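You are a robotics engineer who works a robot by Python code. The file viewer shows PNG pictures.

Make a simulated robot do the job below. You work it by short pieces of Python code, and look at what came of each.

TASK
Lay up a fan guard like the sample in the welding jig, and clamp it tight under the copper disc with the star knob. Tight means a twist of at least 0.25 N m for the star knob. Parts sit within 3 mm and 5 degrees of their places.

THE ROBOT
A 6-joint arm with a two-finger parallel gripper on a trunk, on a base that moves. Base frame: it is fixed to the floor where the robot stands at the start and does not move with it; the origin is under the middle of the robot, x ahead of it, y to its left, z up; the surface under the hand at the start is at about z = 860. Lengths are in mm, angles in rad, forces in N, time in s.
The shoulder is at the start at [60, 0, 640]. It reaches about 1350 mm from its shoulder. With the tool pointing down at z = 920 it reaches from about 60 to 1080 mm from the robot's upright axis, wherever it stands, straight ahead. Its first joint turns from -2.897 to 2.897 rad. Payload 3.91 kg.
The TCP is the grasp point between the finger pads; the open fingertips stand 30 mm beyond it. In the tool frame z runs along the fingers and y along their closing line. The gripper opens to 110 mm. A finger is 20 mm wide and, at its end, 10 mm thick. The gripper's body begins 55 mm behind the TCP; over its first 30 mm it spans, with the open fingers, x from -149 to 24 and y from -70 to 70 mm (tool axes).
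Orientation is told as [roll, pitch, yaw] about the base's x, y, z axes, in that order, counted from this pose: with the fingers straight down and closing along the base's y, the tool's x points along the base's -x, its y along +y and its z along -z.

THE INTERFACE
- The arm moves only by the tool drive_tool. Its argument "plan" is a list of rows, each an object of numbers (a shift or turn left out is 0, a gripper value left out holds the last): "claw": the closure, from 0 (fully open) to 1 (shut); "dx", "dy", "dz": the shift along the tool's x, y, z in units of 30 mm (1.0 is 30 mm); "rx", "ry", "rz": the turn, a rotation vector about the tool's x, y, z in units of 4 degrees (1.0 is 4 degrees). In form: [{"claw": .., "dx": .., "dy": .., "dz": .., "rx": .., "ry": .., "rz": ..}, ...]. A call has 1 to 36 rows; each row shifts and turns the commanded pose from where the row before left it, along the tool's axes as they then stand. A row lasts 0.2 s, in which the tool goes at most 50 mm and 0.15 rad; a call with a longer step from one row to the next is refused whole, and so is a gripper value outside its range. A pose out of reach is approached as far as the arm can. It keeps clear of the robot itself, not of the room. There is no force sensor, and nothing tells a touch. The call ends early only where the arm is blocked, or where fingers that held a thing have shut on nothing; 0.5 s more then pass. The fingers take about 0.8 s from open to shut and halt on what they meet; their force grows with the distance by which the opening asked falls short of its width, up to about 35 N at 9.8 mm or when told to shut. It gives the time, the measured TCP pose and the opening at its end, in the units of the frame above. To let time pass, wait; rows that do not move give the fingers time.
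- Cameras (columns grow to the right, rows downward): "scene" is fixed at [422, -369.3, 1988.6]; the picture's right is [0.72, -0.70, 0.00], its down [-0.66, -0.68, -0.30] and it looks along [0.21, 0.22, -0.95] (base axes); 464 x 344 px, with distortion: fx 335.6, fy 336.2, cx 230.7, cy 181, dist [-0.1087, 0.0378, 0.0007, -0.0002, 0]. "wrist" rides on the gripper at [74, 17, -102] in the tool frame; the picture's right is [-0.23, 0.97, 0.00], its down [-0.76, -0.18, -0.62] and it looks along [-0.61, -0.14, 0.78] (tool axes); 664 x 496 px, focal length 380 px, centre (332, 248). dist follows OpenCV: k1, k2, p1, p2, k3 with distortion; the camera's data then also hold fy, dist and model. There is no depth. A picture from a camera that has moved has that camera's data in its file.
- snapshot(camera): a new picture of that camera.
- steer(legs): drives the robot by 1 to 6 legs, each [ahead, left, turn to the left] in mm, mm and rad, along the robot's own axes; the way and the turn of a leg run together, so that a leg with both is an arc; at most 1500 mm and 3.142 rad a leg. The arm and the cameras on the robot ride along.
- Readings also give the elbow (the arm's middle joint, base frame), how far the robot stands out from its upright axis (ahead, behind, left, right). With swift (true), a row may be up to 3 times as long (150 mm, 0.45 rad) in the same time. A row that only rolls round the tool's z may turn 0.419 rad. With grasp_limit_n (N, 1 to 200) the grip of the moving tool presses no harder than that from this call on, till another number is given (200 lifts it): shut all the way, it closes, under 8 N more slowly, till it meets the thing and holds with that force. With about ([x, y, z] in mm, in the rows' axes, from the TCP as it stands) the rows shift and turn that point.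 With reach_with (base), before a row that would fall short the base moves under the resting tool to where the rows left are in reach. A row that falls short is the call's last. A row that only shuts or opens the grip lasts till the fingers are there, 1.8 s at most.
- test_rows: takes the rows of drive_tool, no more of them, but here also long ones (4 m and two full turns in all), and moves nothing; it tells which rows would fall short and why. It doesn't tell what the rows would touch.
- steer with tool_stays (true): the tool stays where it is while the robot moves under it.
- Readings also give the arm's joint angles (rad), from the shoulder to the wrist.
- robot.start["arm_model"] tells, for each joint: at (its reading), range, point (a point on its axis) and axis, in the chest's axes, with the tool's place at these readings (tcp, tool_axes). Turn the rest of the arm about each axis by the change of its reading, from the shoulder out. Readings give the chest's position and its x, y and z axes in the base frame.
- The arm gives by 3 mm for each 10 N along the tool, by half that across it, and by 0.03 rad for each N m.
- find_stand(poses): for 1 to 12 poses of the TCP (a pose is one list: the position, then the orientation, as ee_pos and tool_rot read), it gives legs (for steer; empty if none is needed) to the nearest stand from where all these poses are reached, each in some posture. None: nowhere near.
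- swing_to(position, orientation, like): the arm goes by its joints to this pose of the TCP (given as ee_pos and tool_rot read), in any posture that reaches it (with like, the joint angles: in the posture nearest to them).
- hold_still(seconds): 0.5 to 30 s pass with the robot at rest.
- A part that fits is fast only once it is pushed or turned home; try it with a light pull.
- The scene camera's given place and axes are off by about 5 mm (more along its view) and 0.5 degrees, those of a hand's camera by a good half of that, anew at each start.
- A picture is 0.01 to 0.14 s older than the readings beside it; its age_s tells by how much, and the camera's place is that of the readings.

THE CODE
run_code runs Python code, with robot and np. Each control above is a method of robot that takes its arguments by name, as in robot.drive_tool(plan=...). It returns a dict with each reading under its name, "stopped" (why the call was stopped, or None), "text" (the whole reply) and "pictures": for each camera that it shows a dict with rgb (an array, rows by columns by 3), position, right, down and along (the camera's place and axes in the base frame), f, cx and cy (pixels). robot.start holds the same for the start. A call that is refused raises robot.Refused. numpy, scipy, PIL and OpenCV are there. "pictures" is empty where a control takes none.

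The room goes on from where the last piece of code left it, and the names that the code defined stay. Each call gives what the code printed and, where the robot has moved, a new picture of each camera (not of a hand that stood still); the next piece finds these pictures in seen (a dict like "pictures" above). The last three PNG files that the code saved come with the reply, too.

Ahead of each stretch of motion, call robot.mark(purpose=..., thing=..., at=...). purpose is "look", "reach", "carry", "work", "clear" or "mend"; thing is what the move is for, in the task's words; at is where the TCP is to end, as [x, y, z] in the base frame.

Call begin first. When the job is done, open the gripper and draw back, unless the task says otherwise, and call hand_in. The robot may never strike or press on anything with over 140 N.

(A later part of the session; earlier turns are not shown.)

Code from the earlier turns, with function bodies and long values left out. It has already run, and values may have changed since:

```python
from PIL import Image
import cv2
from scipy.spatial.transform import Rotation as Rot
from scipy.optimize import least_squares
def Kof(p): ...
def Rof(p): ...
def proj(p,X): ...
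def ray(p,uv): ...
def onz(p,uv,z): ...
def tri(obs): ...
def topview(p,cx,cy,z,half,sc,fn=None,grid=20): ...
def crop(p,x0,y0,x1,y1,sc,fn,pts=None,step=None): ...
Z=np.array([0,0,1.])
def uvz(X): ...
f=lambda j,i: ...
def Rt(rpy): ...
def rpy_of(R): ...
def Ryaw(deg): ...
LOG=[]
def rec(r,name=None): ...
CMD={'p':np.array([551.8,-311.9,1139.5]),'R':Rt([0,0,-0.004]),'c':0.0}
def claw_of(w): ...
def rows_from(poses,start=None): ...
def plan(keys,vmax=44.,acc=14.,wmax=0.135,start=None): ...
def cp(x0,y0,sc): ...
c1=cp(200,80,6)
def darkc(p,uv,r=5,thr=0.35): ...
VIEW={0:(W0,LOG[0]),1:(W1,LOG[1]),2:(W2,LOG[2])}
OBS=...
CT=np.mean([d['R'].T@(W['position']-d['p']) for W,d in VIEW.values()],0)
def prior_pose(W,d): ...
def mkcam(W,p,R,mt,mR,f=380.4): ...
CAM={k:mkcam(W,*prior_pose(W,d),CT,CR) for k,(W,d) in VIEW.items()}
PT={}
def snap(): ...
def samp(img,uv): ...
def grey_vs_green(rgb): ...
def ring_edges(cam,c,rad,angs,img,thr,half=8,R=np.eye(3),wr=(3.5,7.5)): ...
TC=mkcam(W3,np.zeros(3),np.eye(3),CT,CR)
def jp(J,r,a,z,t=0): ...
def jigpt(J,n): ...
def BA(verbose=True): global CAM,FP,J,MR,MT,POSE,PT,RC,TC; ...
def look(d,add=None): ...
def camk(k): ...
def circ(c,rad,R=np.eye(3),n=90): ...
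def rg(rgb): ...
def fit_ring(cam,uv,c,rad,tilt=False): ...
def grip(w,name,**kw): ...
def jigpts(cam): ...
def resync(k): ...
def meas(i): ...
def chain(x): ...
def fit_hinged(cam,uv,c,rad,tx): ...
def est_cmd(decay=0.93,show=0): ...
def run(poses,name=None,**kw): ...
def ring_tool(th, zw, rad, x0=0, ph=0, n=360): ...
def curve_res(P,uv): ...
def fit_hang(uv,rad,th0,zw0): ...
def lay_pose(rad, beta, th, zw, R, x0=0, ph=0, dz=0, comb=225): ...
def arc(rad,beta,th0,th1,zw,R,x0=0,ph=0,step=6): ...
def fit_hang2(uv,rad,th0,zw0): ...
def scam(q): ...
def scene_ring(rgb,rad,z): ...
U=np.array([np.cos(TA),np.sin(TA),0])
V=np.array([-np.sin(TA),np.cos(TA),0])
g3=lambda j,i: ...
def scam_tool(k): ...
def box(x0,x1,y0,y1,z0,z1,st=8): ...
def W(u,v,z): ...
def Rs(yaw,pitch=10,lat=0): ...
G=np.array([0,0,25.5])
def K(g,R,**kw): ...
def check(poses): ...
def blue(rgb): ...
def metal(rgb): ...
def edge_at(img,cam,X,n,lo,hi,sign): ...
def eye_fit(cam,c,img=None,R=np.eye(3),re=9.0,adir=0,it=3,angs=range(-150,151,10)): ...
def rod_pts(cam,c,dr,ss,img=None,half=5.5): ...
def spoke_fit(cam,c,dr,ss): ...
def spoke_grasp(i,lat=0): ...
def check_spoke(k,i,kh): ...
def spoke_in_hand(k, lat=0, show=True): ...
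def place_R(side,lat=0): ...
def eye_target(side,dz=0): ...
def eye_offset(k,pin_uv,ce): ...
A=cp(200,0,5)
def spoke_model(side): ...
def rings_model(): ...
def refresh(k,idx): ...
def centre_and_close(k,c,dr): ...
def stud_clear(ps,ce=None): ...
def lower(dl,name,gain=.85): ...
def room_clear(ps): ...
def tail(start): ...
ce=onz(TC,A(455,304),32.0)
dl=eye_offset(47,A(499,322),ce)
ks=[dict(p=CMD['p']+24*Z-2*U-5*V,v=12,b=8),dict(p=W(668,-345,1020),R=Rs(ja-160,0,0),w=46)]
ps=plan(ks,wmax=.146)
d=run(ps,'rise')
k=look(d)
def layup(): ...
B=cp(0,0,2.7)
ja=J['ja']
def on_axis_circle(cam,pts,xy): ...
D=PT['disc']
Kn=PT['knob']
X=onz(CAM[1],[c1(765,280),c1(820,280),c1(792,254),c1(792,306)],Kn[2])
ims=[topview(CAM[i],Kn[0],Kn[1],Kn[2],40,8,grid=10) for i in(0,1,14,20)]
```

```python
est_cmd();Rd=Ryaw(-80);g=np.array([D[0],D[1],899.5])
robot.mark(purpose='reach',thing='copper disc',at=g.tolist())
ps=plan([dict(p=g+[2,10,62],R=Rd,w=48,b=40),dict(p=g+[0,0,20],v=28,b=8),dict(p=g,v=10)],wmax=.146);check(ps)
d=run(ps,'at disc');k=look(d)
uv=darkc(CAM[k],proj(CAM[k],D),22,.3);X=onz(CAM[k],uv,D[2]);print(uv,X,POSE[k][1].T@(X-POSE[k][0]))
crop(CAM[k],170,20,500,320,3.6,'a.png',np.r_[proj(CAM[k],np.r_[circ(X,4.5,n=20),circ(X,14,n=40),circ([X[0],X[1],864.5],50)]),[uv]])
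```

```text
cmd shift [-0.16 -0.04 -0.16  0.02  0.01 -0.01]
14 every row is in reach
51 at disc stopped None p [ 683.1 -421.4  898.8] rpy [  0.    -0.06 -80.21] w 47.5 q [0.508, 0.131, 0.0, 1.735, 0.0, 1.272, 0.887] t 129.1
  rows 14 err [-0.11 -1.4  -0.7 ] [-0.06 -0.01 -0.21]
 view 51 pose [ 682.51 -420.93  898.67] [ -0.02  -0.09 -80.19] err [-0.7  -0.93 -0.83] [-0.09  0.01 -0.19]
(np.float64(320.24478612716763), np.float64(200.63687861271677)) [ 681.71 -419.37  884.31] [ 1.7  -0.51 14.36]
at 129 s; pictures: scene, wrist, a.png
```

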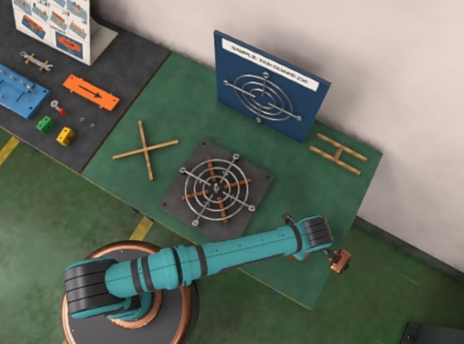

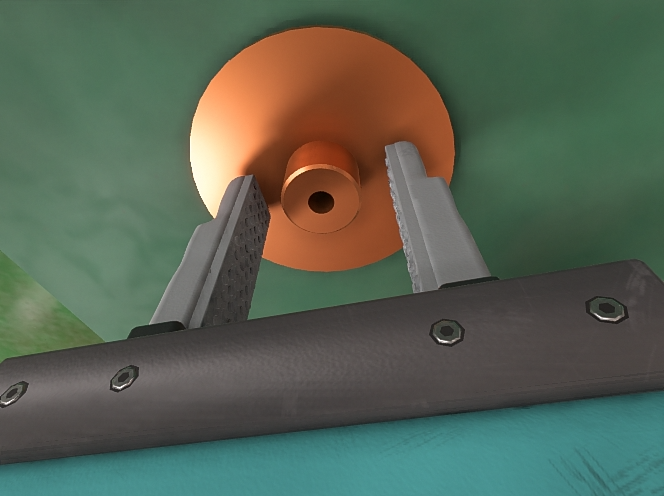

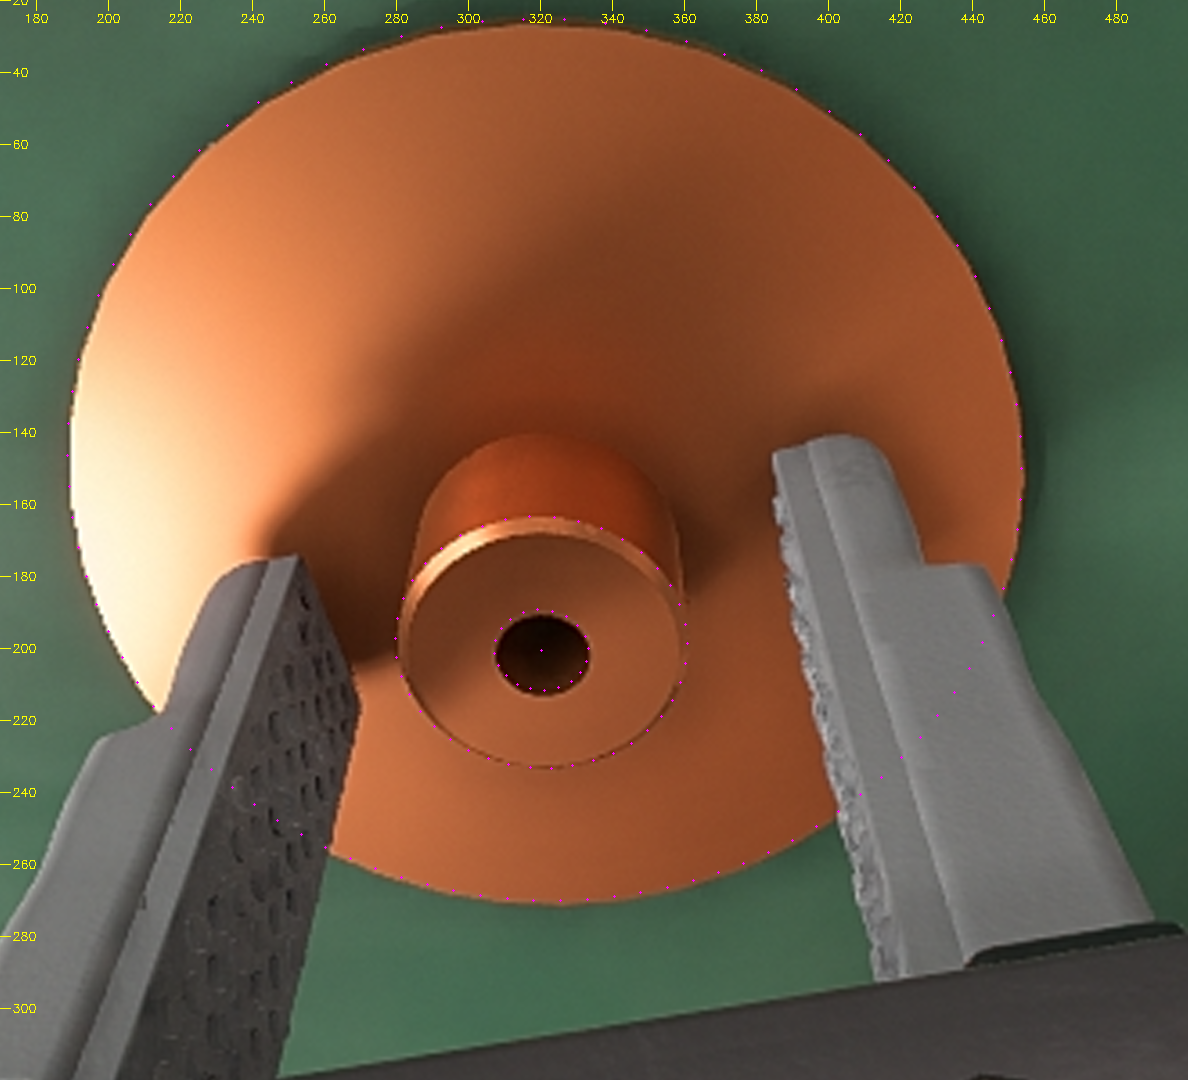

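```python
SL=seen['scene'];OBS[51]=dict(disc=cp(170,20,3.6)(543,656))
d=grip(0,'grip disc');k=look(d);assert 23<d['w']<30
def hole_tool(k,guess,rad,img=None):
    cam=dict(TC);img=cv2.GaussianBlur(VIEW[k][0]['rgb'][...,0].astype(float),(0,0),.6) if img is None else img;c=np.array(guess,float)
    for it in range(3):
        a=np.radians(np.arange(0,360,10));w=2.5 if it==0 else 1.2
        b=np.array([edge_at(img,cam,c+rad*np.array([np.cos(t),np.sin(t),0]),np.array([np.cos(t),np.sin(t),0]),-w,w,1)[0] for t in a]);M=np.c_[np.cos(a),np.sin(a),np.ones(len(a))]
        o=least_squares(lambda q:M@q-b,np.zeros(3),loss='cauchy',f_scale=.15);c[:2]+=o.x[:2]
    print('hole',c,'r',round(rad+o.x[2],2),round(np.std(o.fun),2));return c
ch=hole_tool(k,[1.3,0,14.4],4.5);assert np.hypot(*ch[:2])<3
est_cmd();Rp=Ryaw(0);p0=CMD['p'].copy()
h=jp(J,0,0,J['studz']+4+24)-Rp@ch
robot.mark(purpose='carry',thing='copper disc',at=(h-[0,0,49]).tolist())
ps=plan([dict(p=p0+30*Z,v=18,b=14),dict(p=p0+[-12,70,108],R=Ryaw(-58),b=60),dict(p=h+[1,-8,26],R=Rp,b=24),dict(p=h,v=14)],wmax=.146,acc=11);check(ps)
d=run(ps,'disc hover');k=look(d);ch=hole_tool(k,ch,4.5)
crop(CAM[k],0,0,340,360,3.4,'a.png',np.r_[jigpts(CAM[k]),proj(TC,circ(ch+[0,0,19.8],50))]);crop(CAM[k],324,0,664,360,3.4,'b.png',np.r_[jigpts(CAM[k]),proj(TC,circ(ch+[0,0,19.8],50))])
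crop(SL,170,140,270,240,11,'c.png')
```

```text
52 grip disc stopped None p [ 681.8 -420.3  899.2] rpy [ -0.11  -0.06 -80.21] w 26.6 q [0.506, 0.131, 0.0, 1.735, 0.0, 1.274, 0.888] t 129.7
  rows 1 err [-1.41 -0.3  -0.3 ] [-0.08  0.1  -0.21]
 view 52 pose [ 682.01 -420.06  898.86] [ -0.1   -0.05 -80.16] err [-1.2  -0.06 -0.64] [-0.07  0.09 -0.16]
hole [ 0.49  0.06 14.4 ] r 4.33 0.12
cmd shift [-0.29 -0.1  -0.13 -0.    0.   -0.03]
17 every row is in reach
53 disc hover stopped None p [ 624.6 -101.3  987.6] rpy [-0.11 -0.06 -0.11] w 26.7 q [0.003, -0.131, 0.0, 1.857, -0.003, 1.412, -0.003] t 133.8
  rows 17 err [-0.46 -0.6   1.45] [-0.11 -0.06 -0.11]
 view 53 pose [ 624.72 -101.13  987.37] [-0.14 -0.15 -0.13] err [-0.34 -0.42  1.22] [-0.14 -0.15 -0.13]
hole [ 0.49  0.02 14.4 ] r 4.38 0.11
at 134 s; pictures: scene, wrist, a.png, b.png, c.png
```

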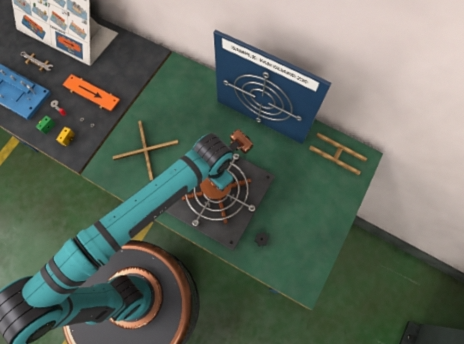

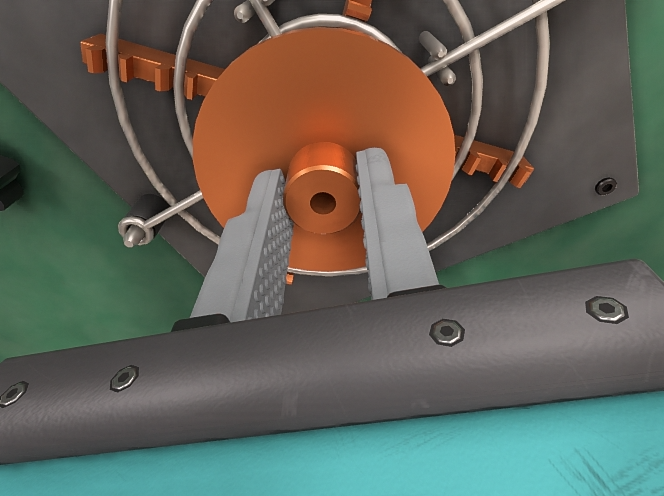

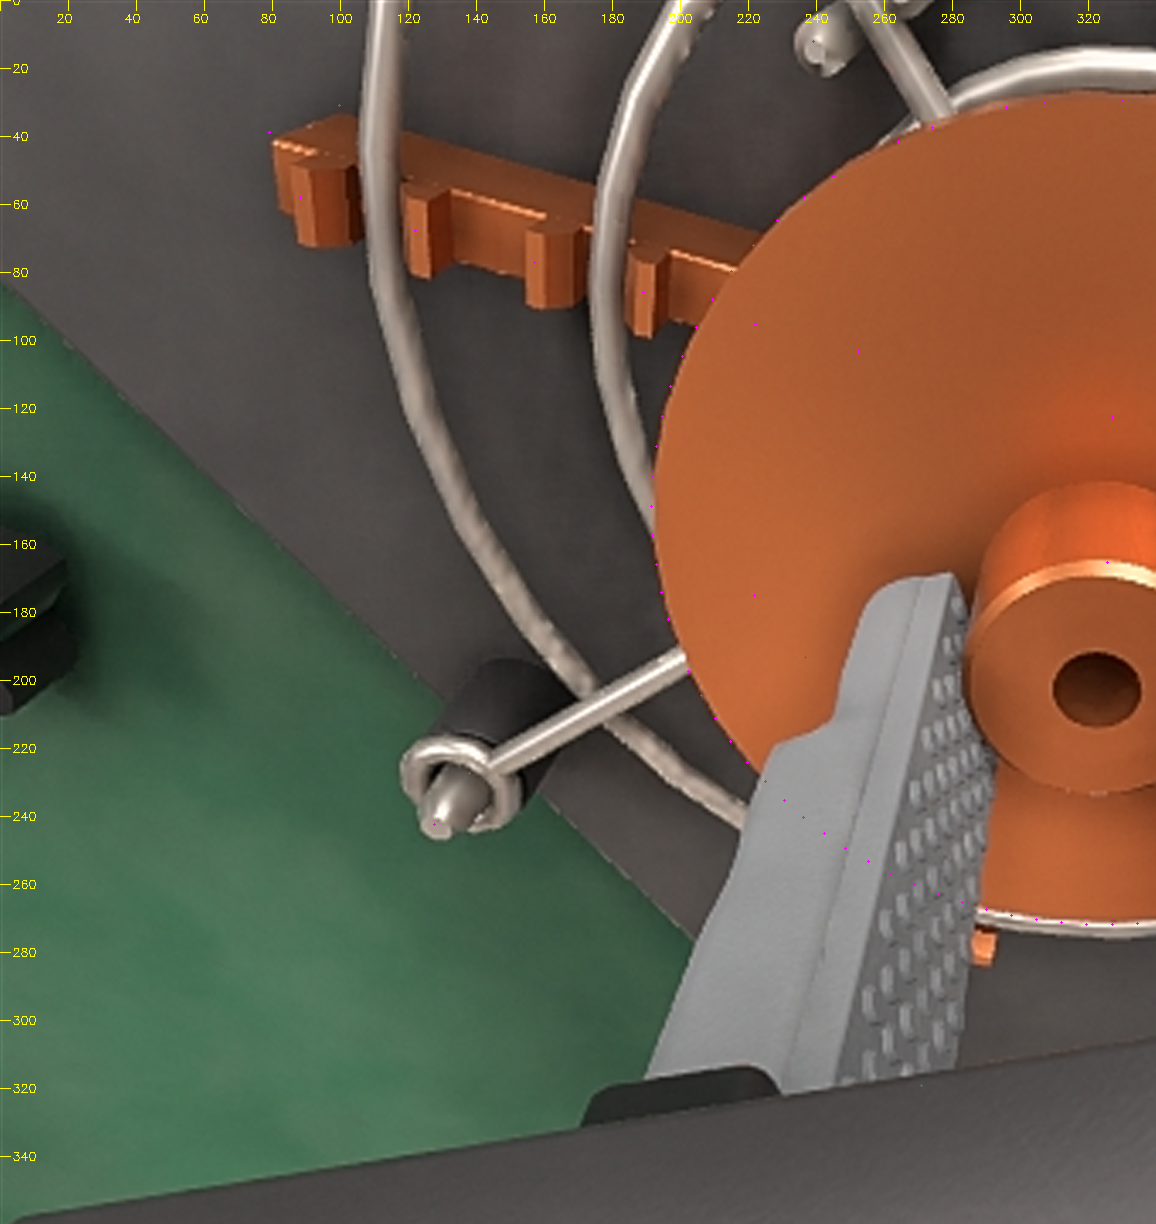

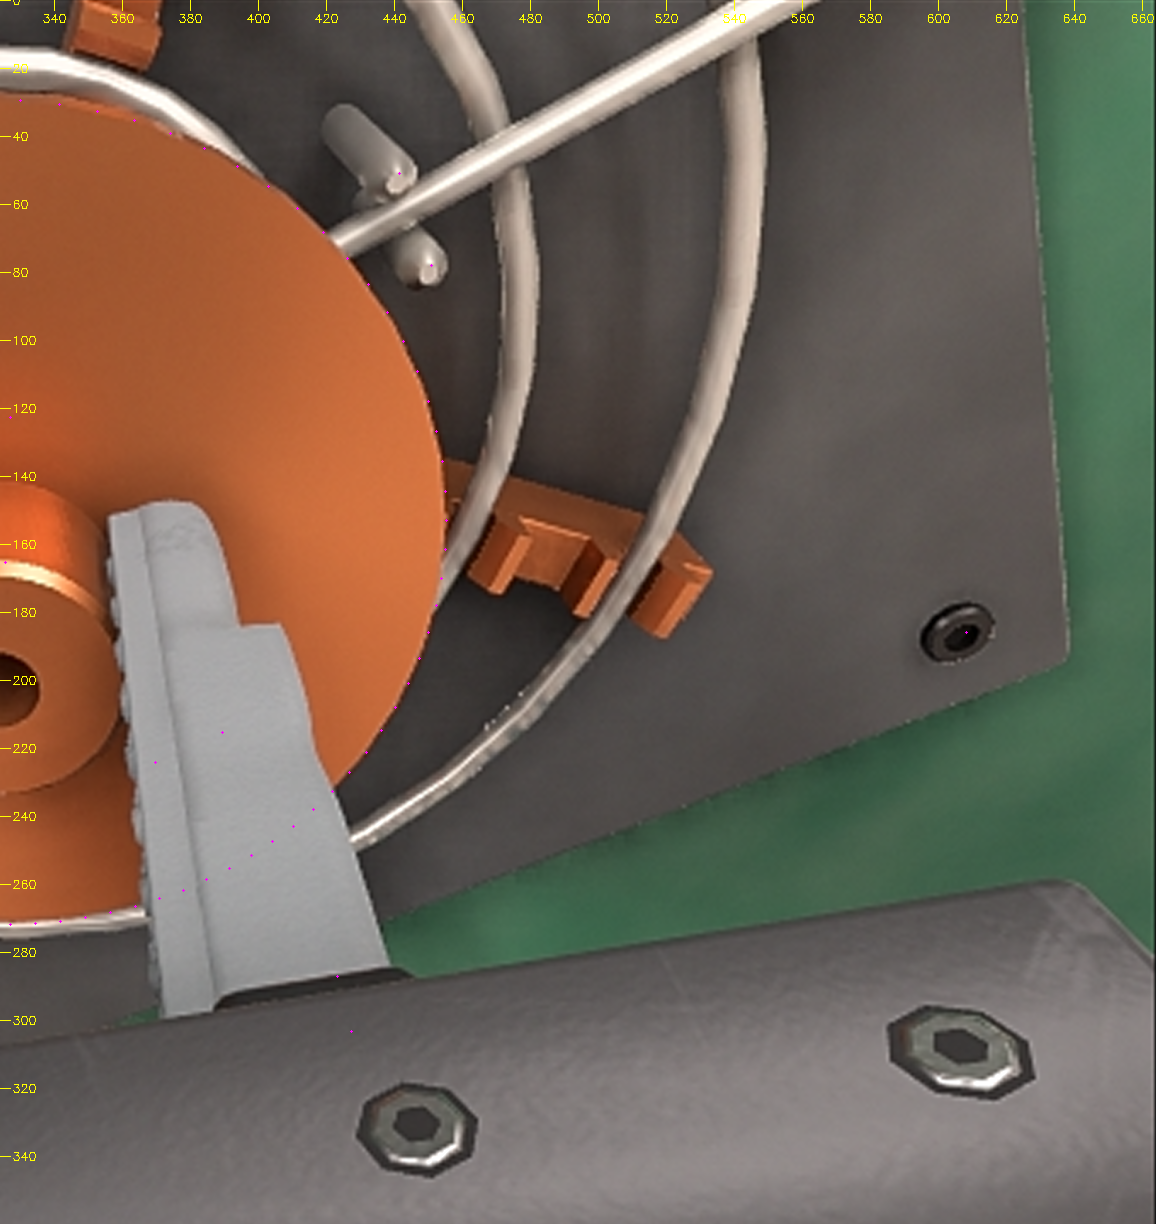

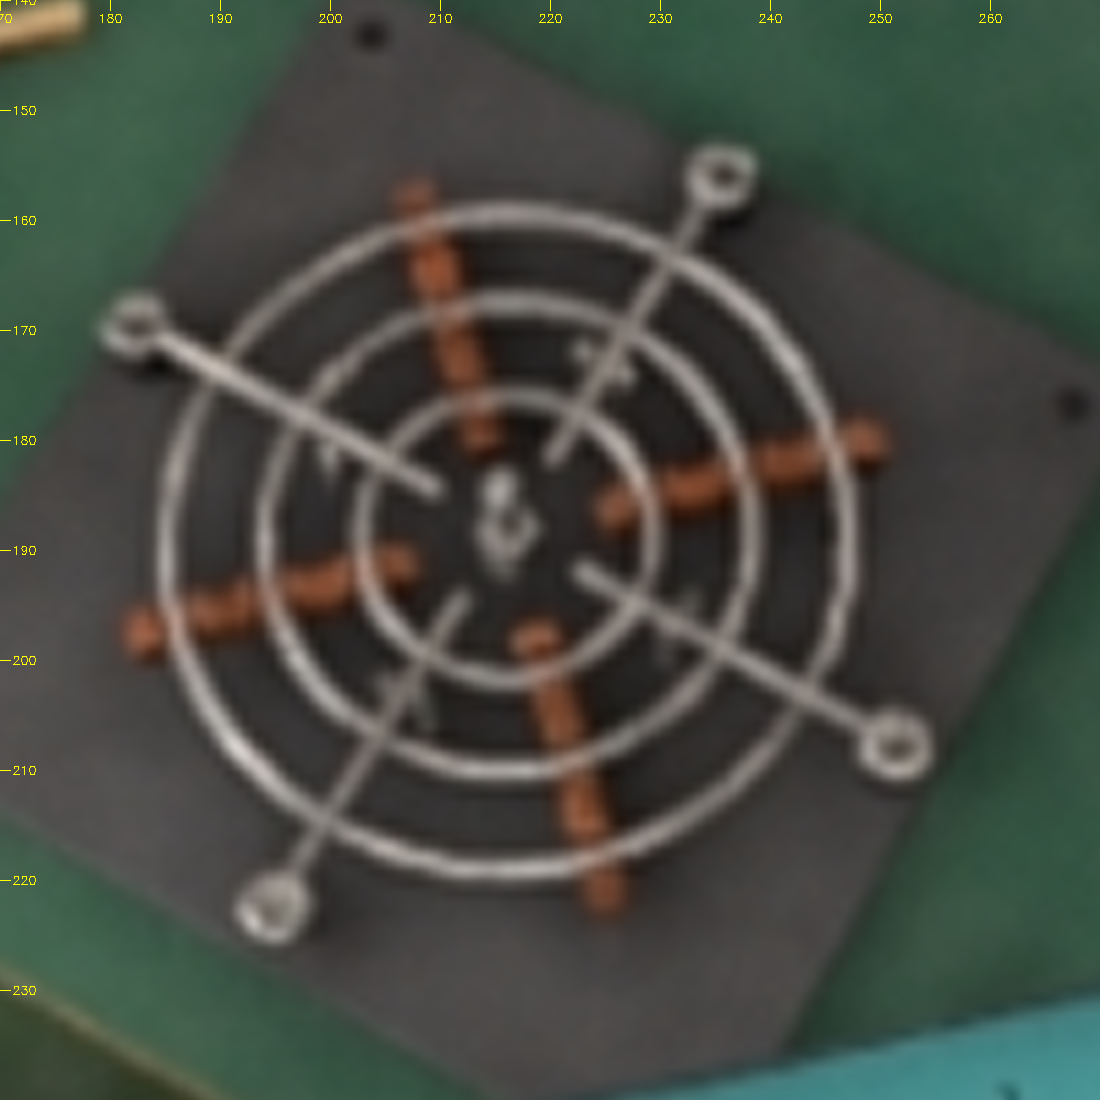

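```python
A=cp(0,0,3.4);B=cp(324,0,3.4)
OBS[53]=dict(cto=A(274,142),cbo=A(342,115),pinR=A(436,827),gN1=A(815,54),gL1=B(396,183),gL2=B(428,273),scFL=B(961,636),t0=A(304,206),t1=A(418,238),t2=A(536,270),t3=A(644,300))
BA(False)
def bore_off(k,cb):
    p,R=POSE[k];b=p+R@cb;print('bore bottom',b,'stud',jigpt(J,'stud'),'tilt',np.degrees(rpy_of(R)));return jigpt(J,'stud')-b
dl=bore_off(53,ch+[0,0,24]);print(dl,POSE[53][0]-CMD['p'])
```

```text
rms 0.6532696454470067 max 4.210241201727091 mount [-5.11  0.72  4.31 -0.12  0.01  0.  ] sd [0.2  0.12 0.61 0.03 0.05 0.05] fing [-0.22  0.74 -0.63]
{'jx': 624.57, 'jy': -100.68, 'ja': 16.27, 'pr': 134.78, 'pz': 910.36, 'postz': 895.12, 'sr': 183.5, 'sz': 873.35, 'studz': 943.88, 'bossz': 896.88, 'gr': 59.8, 'gs': 6.23, 'gz': 907.14} sd [0.13 0.13 0.05 0.13 0.66] rings [545.74 190.48 876.27]
bore bottom [ 623.27 -100.84  949.39] stud [ 624.57 -100.68  943.88] tilt [-0.13 -0.13 -0.14]
[ 1.3   0.16 -5.51] [-1.38 -0.06  1.64]
at 134 s; pictures: none, as the robot has not moved
```

```python
p0=CMD['p'].copy()
d=run(plan([dict(p=p0+[1.5,.2,-2.5],v=2.5,b=1),dict(p=p0+[1.5,.2,-12],v=3)],acc=3),'disc on tip');k=look(d);c_=hole_tool(k,ch,4.5)
crop(CAM[k],0,0,664,330,2,'a.png',np.r_[jigpts(CAM[k]),proj(TC,circ(ch+[0,0,19.8],50))])
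```

```text
54 disc on tip stopped None p [ 626.5 -100.1  975.1] rpy [-0.11 -0.06 -0.11] w 26.7 q [0.003, -0.126, 0.0, 1.874, -0.003, 1.389, -0.003] t 135.6
  rows 5 err [-0.06  0.4   0.95] [-0.11 -0.06 -0.11]
 view 54 pose [ 626.3  -100.32  975.23] [-0.1  -0.09 -0.18] err [-0.26  0.18  1.08] [-0.1  -0.09 -0.18]
hole [ 0.47  0.01 14.4 ] r 4.4 0.11
at 136 s; pictures: scene, wrist, a.png
```

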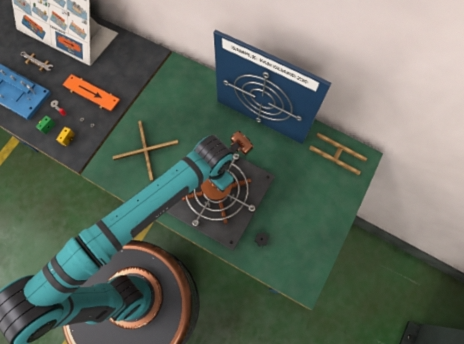

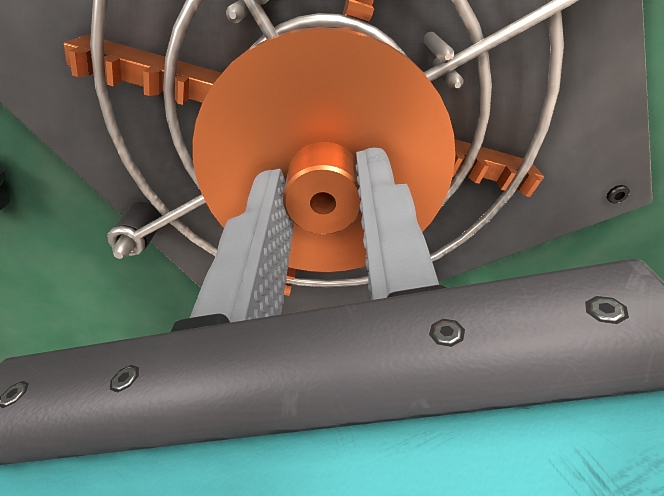

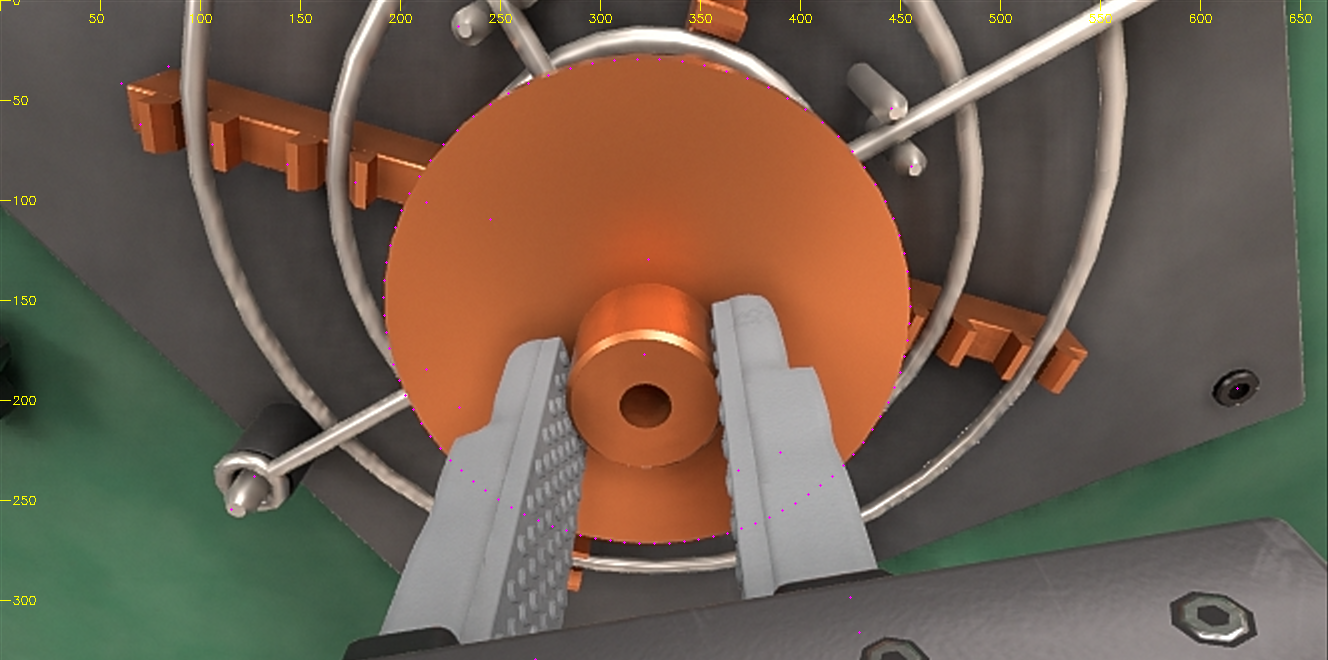

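```python
p0=CMD['p'].copy()
d=run(plan([dict(p=p0-30*Z,v=10,b=2),dict(p=p0-37.5*Z,v=4)],acc=5),'disc down');k=look(d)
crop(CAM[k],0,0,664,330,2,'a.png',np.r_[jigpts(CAM[k]),proj(TC,circ(ch+[0,0,19.8],50))])
```

```text
55 disc down stopped None p [ 625.3 -100.2  937.5] rpy [-0.06 -0.17 -0.11] w 26.7 q [0.003, -0.117, 0.0, 1.936, -0.002, 1.318, -0.003] t 137.3
  rows 7 err [-1.26  0.3   0.85] [-0.06 -0.17 -0.11]
 view 55 pose [ 625.54 -100.93  937.31] [-0.03 -0.23 -0.13] err [-1.02 -0.43  0.66] [-0.04 -0.23 -0.13]
at 137 s; pictures: scene, wrist, a.png
```

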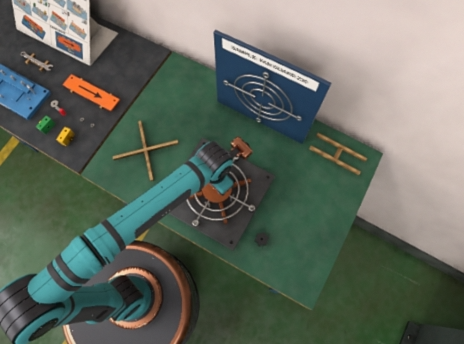

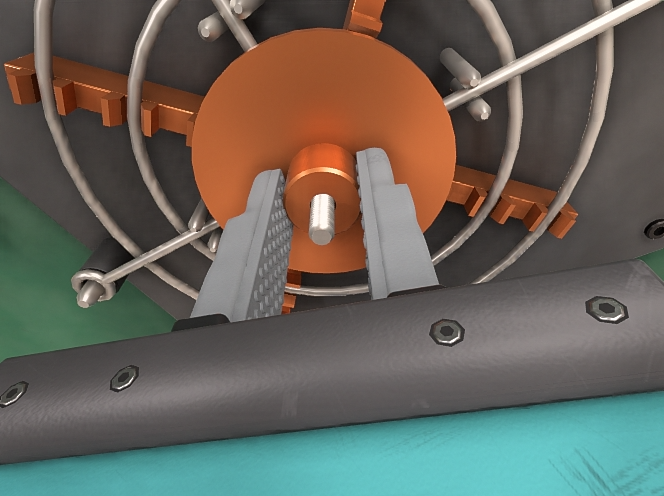

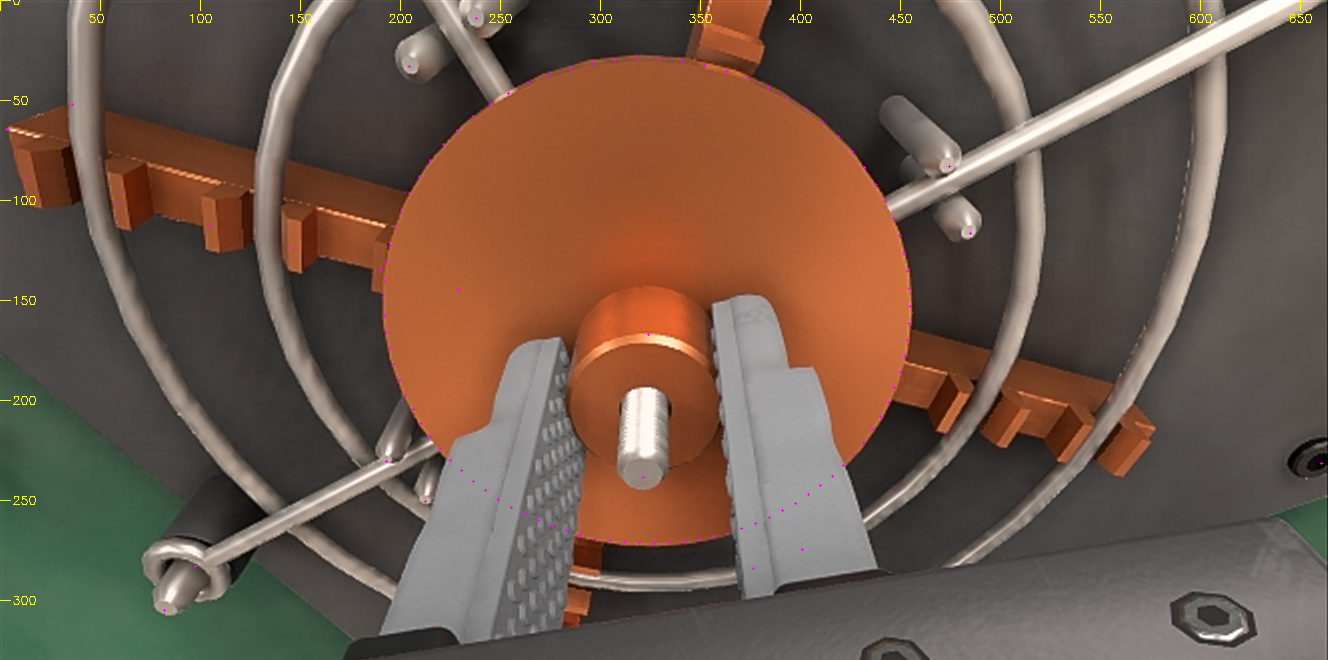

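```python
LOG[55]['touch']=True
A=cp(0,0,2);OBS[55]=dict(stud=A(643,473),gL1=A(947,165),gL2=A(968,232),gN1=A(411,66),gN2=A(477,18),pinR=A(165,607))
BA(False);Kn=PT['knob']
robot.mark(purpose='clear',thing='copper disc',at=(CMD['p']+55*Z).tolist())
d=grip(42,'release');est_cmd();p0=CMD['p'].copy()
Rk=Ryaw(86.2);g=np.array([Kn[0],Kn[1],898.])
robot.mark(purpose='reach',thing='star knob',at=g.tolist())
ps=plan([dict(p=p0+58*Z,v=26,b=22),dict(p=g+[0,12,88],R=Ryaw(78),w=64,b=40),dict(p=g+28*Z,R=Rk,v=30,b=8),dict(p=g,v=11)],wmax=.146);check(ps);print(stud_clear(ps[5:]))
d=run(ps,'at knob');k=look(d)
ck=hole_tool(k,POSE[k][1].T@(Kn-POSE[k][0]),4.2)
def knob_view(k,c,fn):
    cam=dict(TC);cam['rgb']=np.clip(VIEW[k][0]['rgb']*1.7,0,255).astype(np.uint8);topview(cam,0,0,c[2],45,10,fn,grid=10)
knob_view(k,ck,'a.png')
```

```text
rms 0.6511929745217683 max 4.186400881743729 mount [-5.1   0.72  4.29 -0.12  0.01  0.01] sd [0.2  0.12 0.61 0.03 0.05 0.05] fing [-0.22  0.75 -0.62]
{'jx': 624.56, 'jy': -100.68, 'ja': 16.26, 'pr': 134.8, 'pz': 910.26, 'postz': 895.04, 'sr': 183.53, 'sz': 873.27, 'studz': 943.78, 'bossz': 896.83, 'gr': 59.78, 'gs': 6.23, 'gz': 907.08} sd [0.13 0.12 0.05 0.13 0.65] rings [545.72 190.5  876.28]
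56 release stopped None p [ 627.1 -100.3  937.3] rpy [ 0.   -0.11 -0.23] w 41.8 q [0.003, -0.115, 0.0, 1.936, 0.0, 1.316, -0.003] t 138.0
  rows 1 err [0.54 0.2  0.65] [-0.   -0.11 -0.23]
cmd shift [-0.1   0.07  0.34 -0.02 -0.02 -0.04]
19 every row is in reach
33.42514433336144
57 at knob stopped None p [ 616.4 -325.9  898.3] rpy [-0.06 -0.46 86.23] w 63.7 q [0.419, -0.037, 0.0, 1.929, 0.005, 1.25, -1.929] t 142.8
  rows 19 err [ 2.1  -1.34  0.3 ] [ 0.45 -0.09  0.03]
 view 57 pose [ 616.63 -325.17  897.83] [-0.03 -0.42 86.19] err [ 2.34 -0.61 -0.17] [ 0.41 -0.06 -0.01]
hole [-0.27  1.91 13.96] r 4.1 0.1
at 143 s; pictures: scene, wrist, a.png
```

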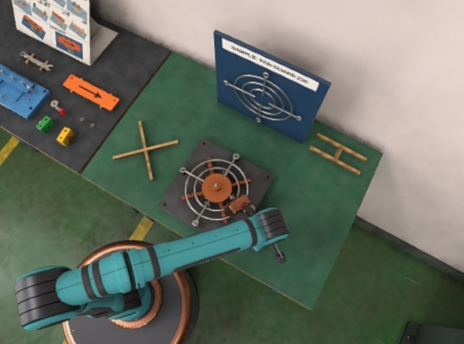

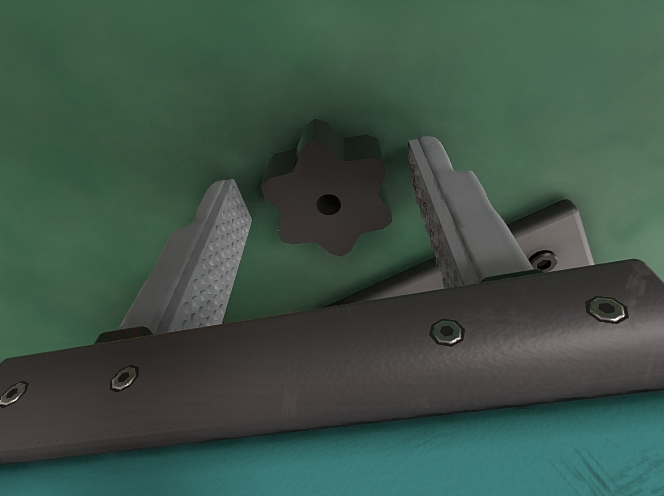

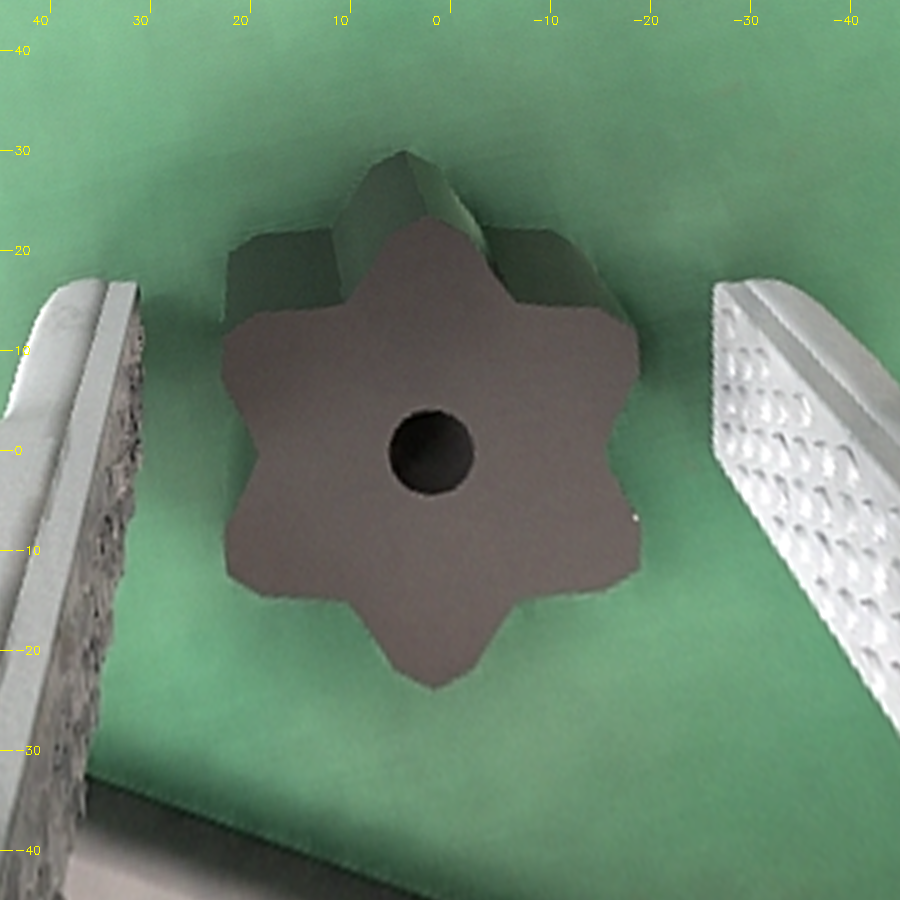

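```python
d=grip(0,'grip knob');k=look(d);assert 36<d['w']<44
ck=hole_tool(k,[-.3,0,14],4.1);assert np.hypot(*ck[:2])<2
est_cmd();Rp=Ryaw(162);p0=CMD['p'].copy()
h=jp(J,0,0,J['studz']+4+23)-Rp@ck
robot.mark(purpose='carry',thing='star knob',at=(h-[0,0,6]).tolist())
ps=plan([dict(p=p0+30*Z,v=18,b=14),dict(p=p0+[2,50,108],R=Ryaw(110),b=55),dict(p=h+[0,-8,26],R=Rp,b=24),dict(p=h,v=14)],wmax=.146,acc=11);check(ps)
d=run(ps,'knob hover');k=look(d);ck=hole_tool(k,ck,4.1)
crop(CAM[k],0,0,340,360,3.4,'a.png',jigpts(CAM[k]));crop(CAM[k],324,0,664,360,3.4,'b.png',jigpts(CAM[k]))
```

```text
58 grip knob stopped None p [ 616.4 -324.6  898.6] rpy [-0.06 -0.46 86.23] w 46.9 q [0.419, -0.037, 0.0, 1.929, 0.005, 1.25, -1.929] t 143.8
  rows 1 err [ 2.1  -0.04  0.6 ] [ 0.45 -0.09  0.03]
 view 58 pose [ 616.37 -324.75  898.38] [ 0.01 -0.42 86.23] err [ 2.07 -0.19  0.38] [ 0.42 -0.02  0.03]
Traceback (most recent call last):
  File "code61", line 2, in <module>
    d=grip(0,'grip knob');k=look(d);assert 36<d['w']<44
                                           ^^^^^^^^^^^^
AssertionError
at 144 s; pictures: scene, wrist
```

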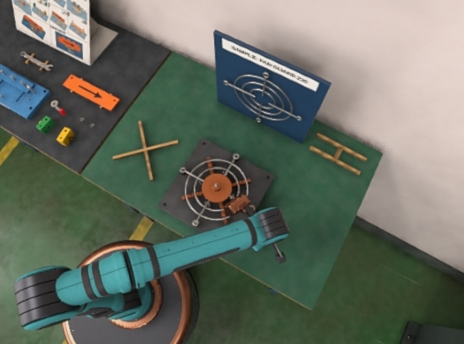

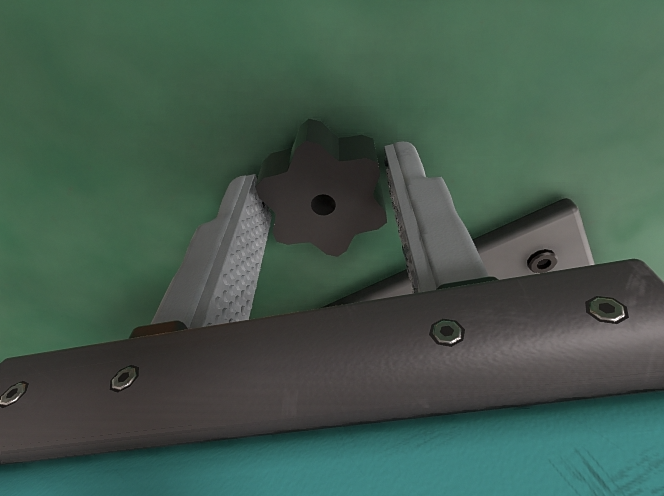

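```python
ck=hole_tool(k,[-.3,0,14.3],4.1);assert np.hypot(*ck[:2])<2
est_cmd();Rp=Ryaw(162);p0=CMD['p'].copy()
h=jp(J,0,0,J['studz']+4+23)-Rp@ck
robot.mark(purpose='carry',thing='star knob',at=(h-[0,0,6]).tolist())
ps=plan([dict(p=p0+30*Z,v=18,b=14),dict(p=p0+[2,50,108],R=Ryaw(110),b=55),dict(p=h+[0,-8,26],R=Rp,b=24),dict(p=h,v=14)],wmax=.146,acc=11);check(ps)
d=run(ps,'knob hover');k=look(d);ck=hole_tool(k,ck,4.1)
crop(CAM[k],0,0,340,360,3.4,'a.png',jigpts(CAM[k]));crop(CAM[k],324,0,664,360,3.4,'b.png',jigpts(CAM[k]))
```

```text
hole [-0.04 -0.05 14.3 ] r 4.15 0.1
cmd shift [ 0.59 -0.1  -0.22  0.09 -0.02  0.02]
16 every row is in reach
59 knob hover stopped None p [625.2 -99.9 985.2] rpy [  0.11   0.11 161.86] w 46.9 q [0.003, -0.127, 0.0, 1.859, -0.002, 1.408, -2.831] t 148.1
  rows 16 err [0.61 0.83 0.12] [-0.14 -0.07 -0.14]
 view 59 pose [625.98 -98.89 985.15] [  0.13   0.06 161.82] err [1.39 1.85 0.07] [-0.14 -0.02 -0.18]
hole [-0.11 -0.01 14.3 ] r 4.02 0.11
at 148 s; pictures: scene, wrist, a.png, b.png
```

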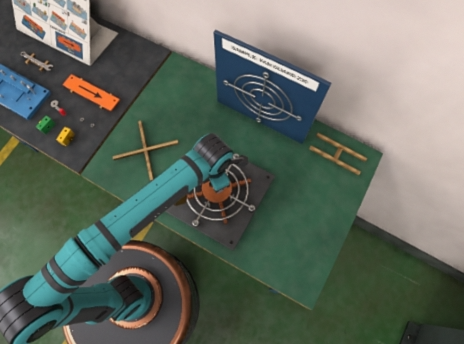

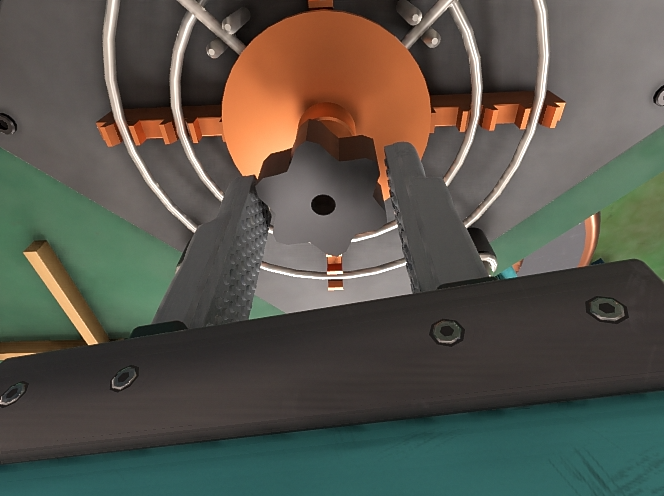

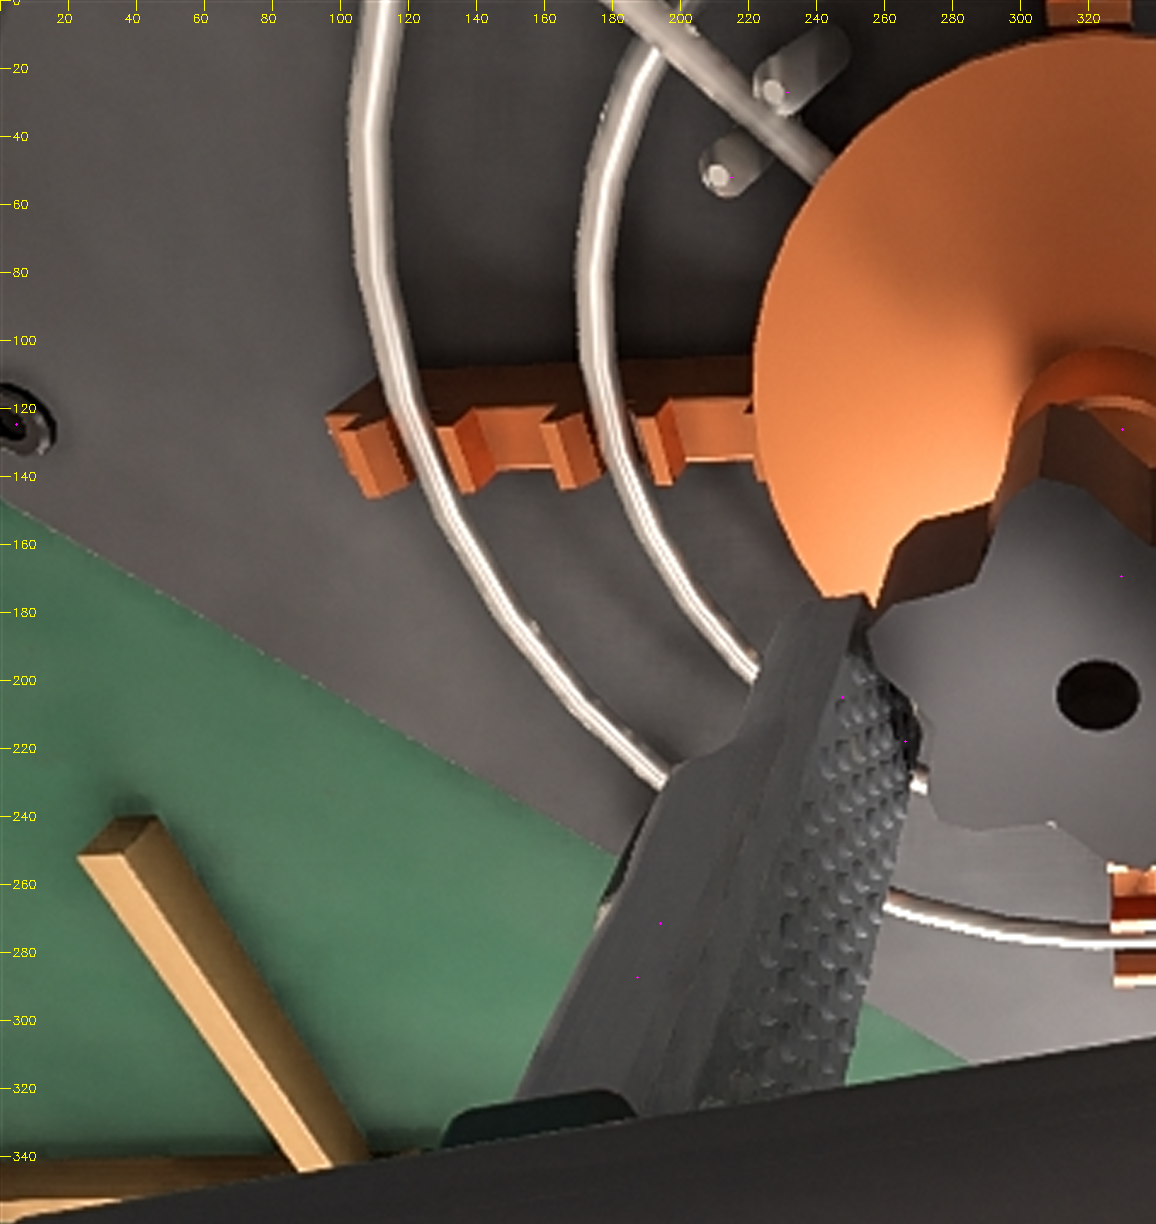

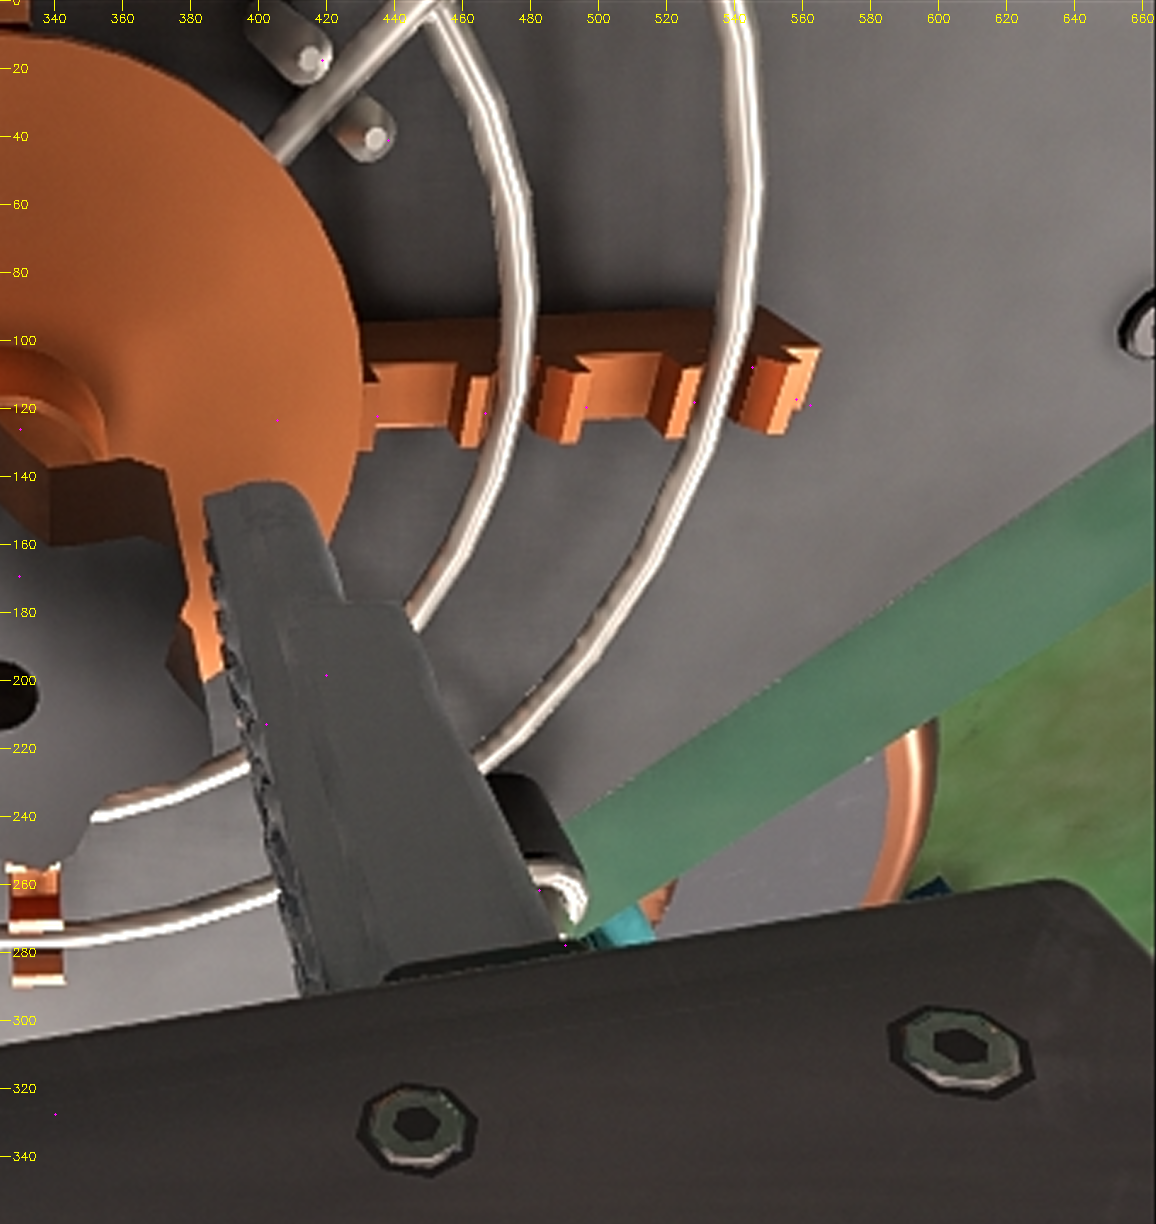

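```python
A=cp(0,0,3.4);B=cp(324,0,3.4)
OBS[59]=dict(gF1=A(772,91),gF2=A(717,175),gR2=B(309,59),gR1=B(374,138),scFL=A(6,422),t0=B(790,397),t1=B(684,402),t2=B(576,407),t3=B(475,411))
Ms=np.concatenate([np.c_[d_['R'],np.eye(3)] for W_,d_ in VIEW.values()]);bs=np.concatenate([W_['position']-d_['p'] for W_,d_ in VIEW.values()])
x=np.linalg.lstsq(Ms,bs,rcond=None)[0];print(x,np.std(Ms@x-bs),CT)
def vis_pose(k):
    p,R=prior_pose(*VIEW[k]);ns=list(OBS[k]);X=[jigpt(J,n) if jigpt(J,n) is not None else PT[n] for n in ns]
    def res(q): return np.r_[(proj(mkcam(None,p+q[:3],Rot.from_rotvec(np.radians(q[3:])).as_matrix()@R,MT,MR),X)-[OBS[k][n] for n in ns]).ravel()/.35,q[:3]/2,q[3:]/.06]
    o=least_squares(res,np.zeros(6));print(k,o.x,np.std(o.fun));return p+o.x[:3],Rot.from_rotvec(np.radians(o.x[3:])).as_matrix()@R
BA(False)
for k_ in(53,55,59):
    p,R=vis_pose(k_);print(p,'ee',LOG[k_]['p'],'stud in tool',R.T@(jigpt(J,'stud')-p))
dl=jigpt(J,'stud')-(p+R@(ck+[0,0,23]));print(dl,bore_off(59,ck+[0,0,23]),CMD['p'])
```

```text
[  73.78   17.24 -104.17    0.22    1.03   -1.55] 0.8568131550427582 [  73.31   18.53 -102.99]
rms 0.6643655849395771 max 4.201515046059967 mount [-5.13  0.76  4.38 -0.13  0.01  0.01] sd [0.19 0.12 0.6  0.03 0.05 0.05] fing [-0.22  0.74 -0.58]
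{'jx': 624.62, 'jy': -100.63, 'ja': 16.26, 'pr': 134.8, 'pz': 910.19, 'postz': 894.97, 'sr': 183.53, 'sz': 873.13, 'studz': 943.71, 'bossz': 896.77, 'gr': 59.78, 'gs': 6.22, 'gz': 907.02} sd [0.13 0.12 0.05 0.13 0.64] rings [545.76 190.52 876.19]
53 [-1.07  0.36  0.37  0.01 -0.01 -0.02] 0.4796931477328198
[ 623.65 -100.77  987.75] ee [ 624.6 -101.3  987.6] stud in tool [-0.85  0.24 44.04]
55 [-0.03  0.11  0.9   0.01 -0.    0.04] 0.3664448223081962
[ 625.52 -100.82  938.21] ee [ 625.3 -100.2  937.5] stud in tool [ 0.87  0.19 -5.5 ]
59 [-0.99 -1.32 -0.28  0.06 -0.02 -0.01] 0.6108462185643779
[ 624.99 -100.21  984.87] ee [625.2 -99.9 985.2] stud in tool [-0.26  0.47 41.16]
bore bottom [ 625.   -100.09  947.71] stud [ 624.62 -100.63  943.71] tilt [  0.11   0.05 161.83]
[-0.29 -0.42 -3.86] [-0.38 -0.54 -4.  ] [ 624.59 -100.73  985.08]
at 148 s; pictures: none, as the robot has not moved
```

```python
p0=CMD['p'].copy()
d=run(plan([dict(p=p0+[-.2,-.3,-2],v=2.5,b=1),dict(p=p0+[-.2,-.3,-9],v=2.5)],acc=3),'knob on tip');d['touch']=True;k=look(d);c_=hole_tool(k,ck,4.1)
```

```text
60 knob on tip stopped None p [ 624.2 -101.   975.9] rpy [ -0.11   0.   161.92] w 46.9 q [0.007, -0.127, 0.0, 1.874, 0.002, 1.391, -2.834] t 149.3
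  rows 5 err [-0.19  0.03 -0.18] [ 0.11 -0.04 -0.08]
 view 60 pose [ 624.32 -100.14  975.66] [ -0.06   0.01 161.88] err [-0.08  0.89 -0.42] [ 0.05 -0.02 -0.12]
hole [-0.1   0.01 14.3 ] r 4.01 0.12
at 149 s; pictures: scene, wrist
```

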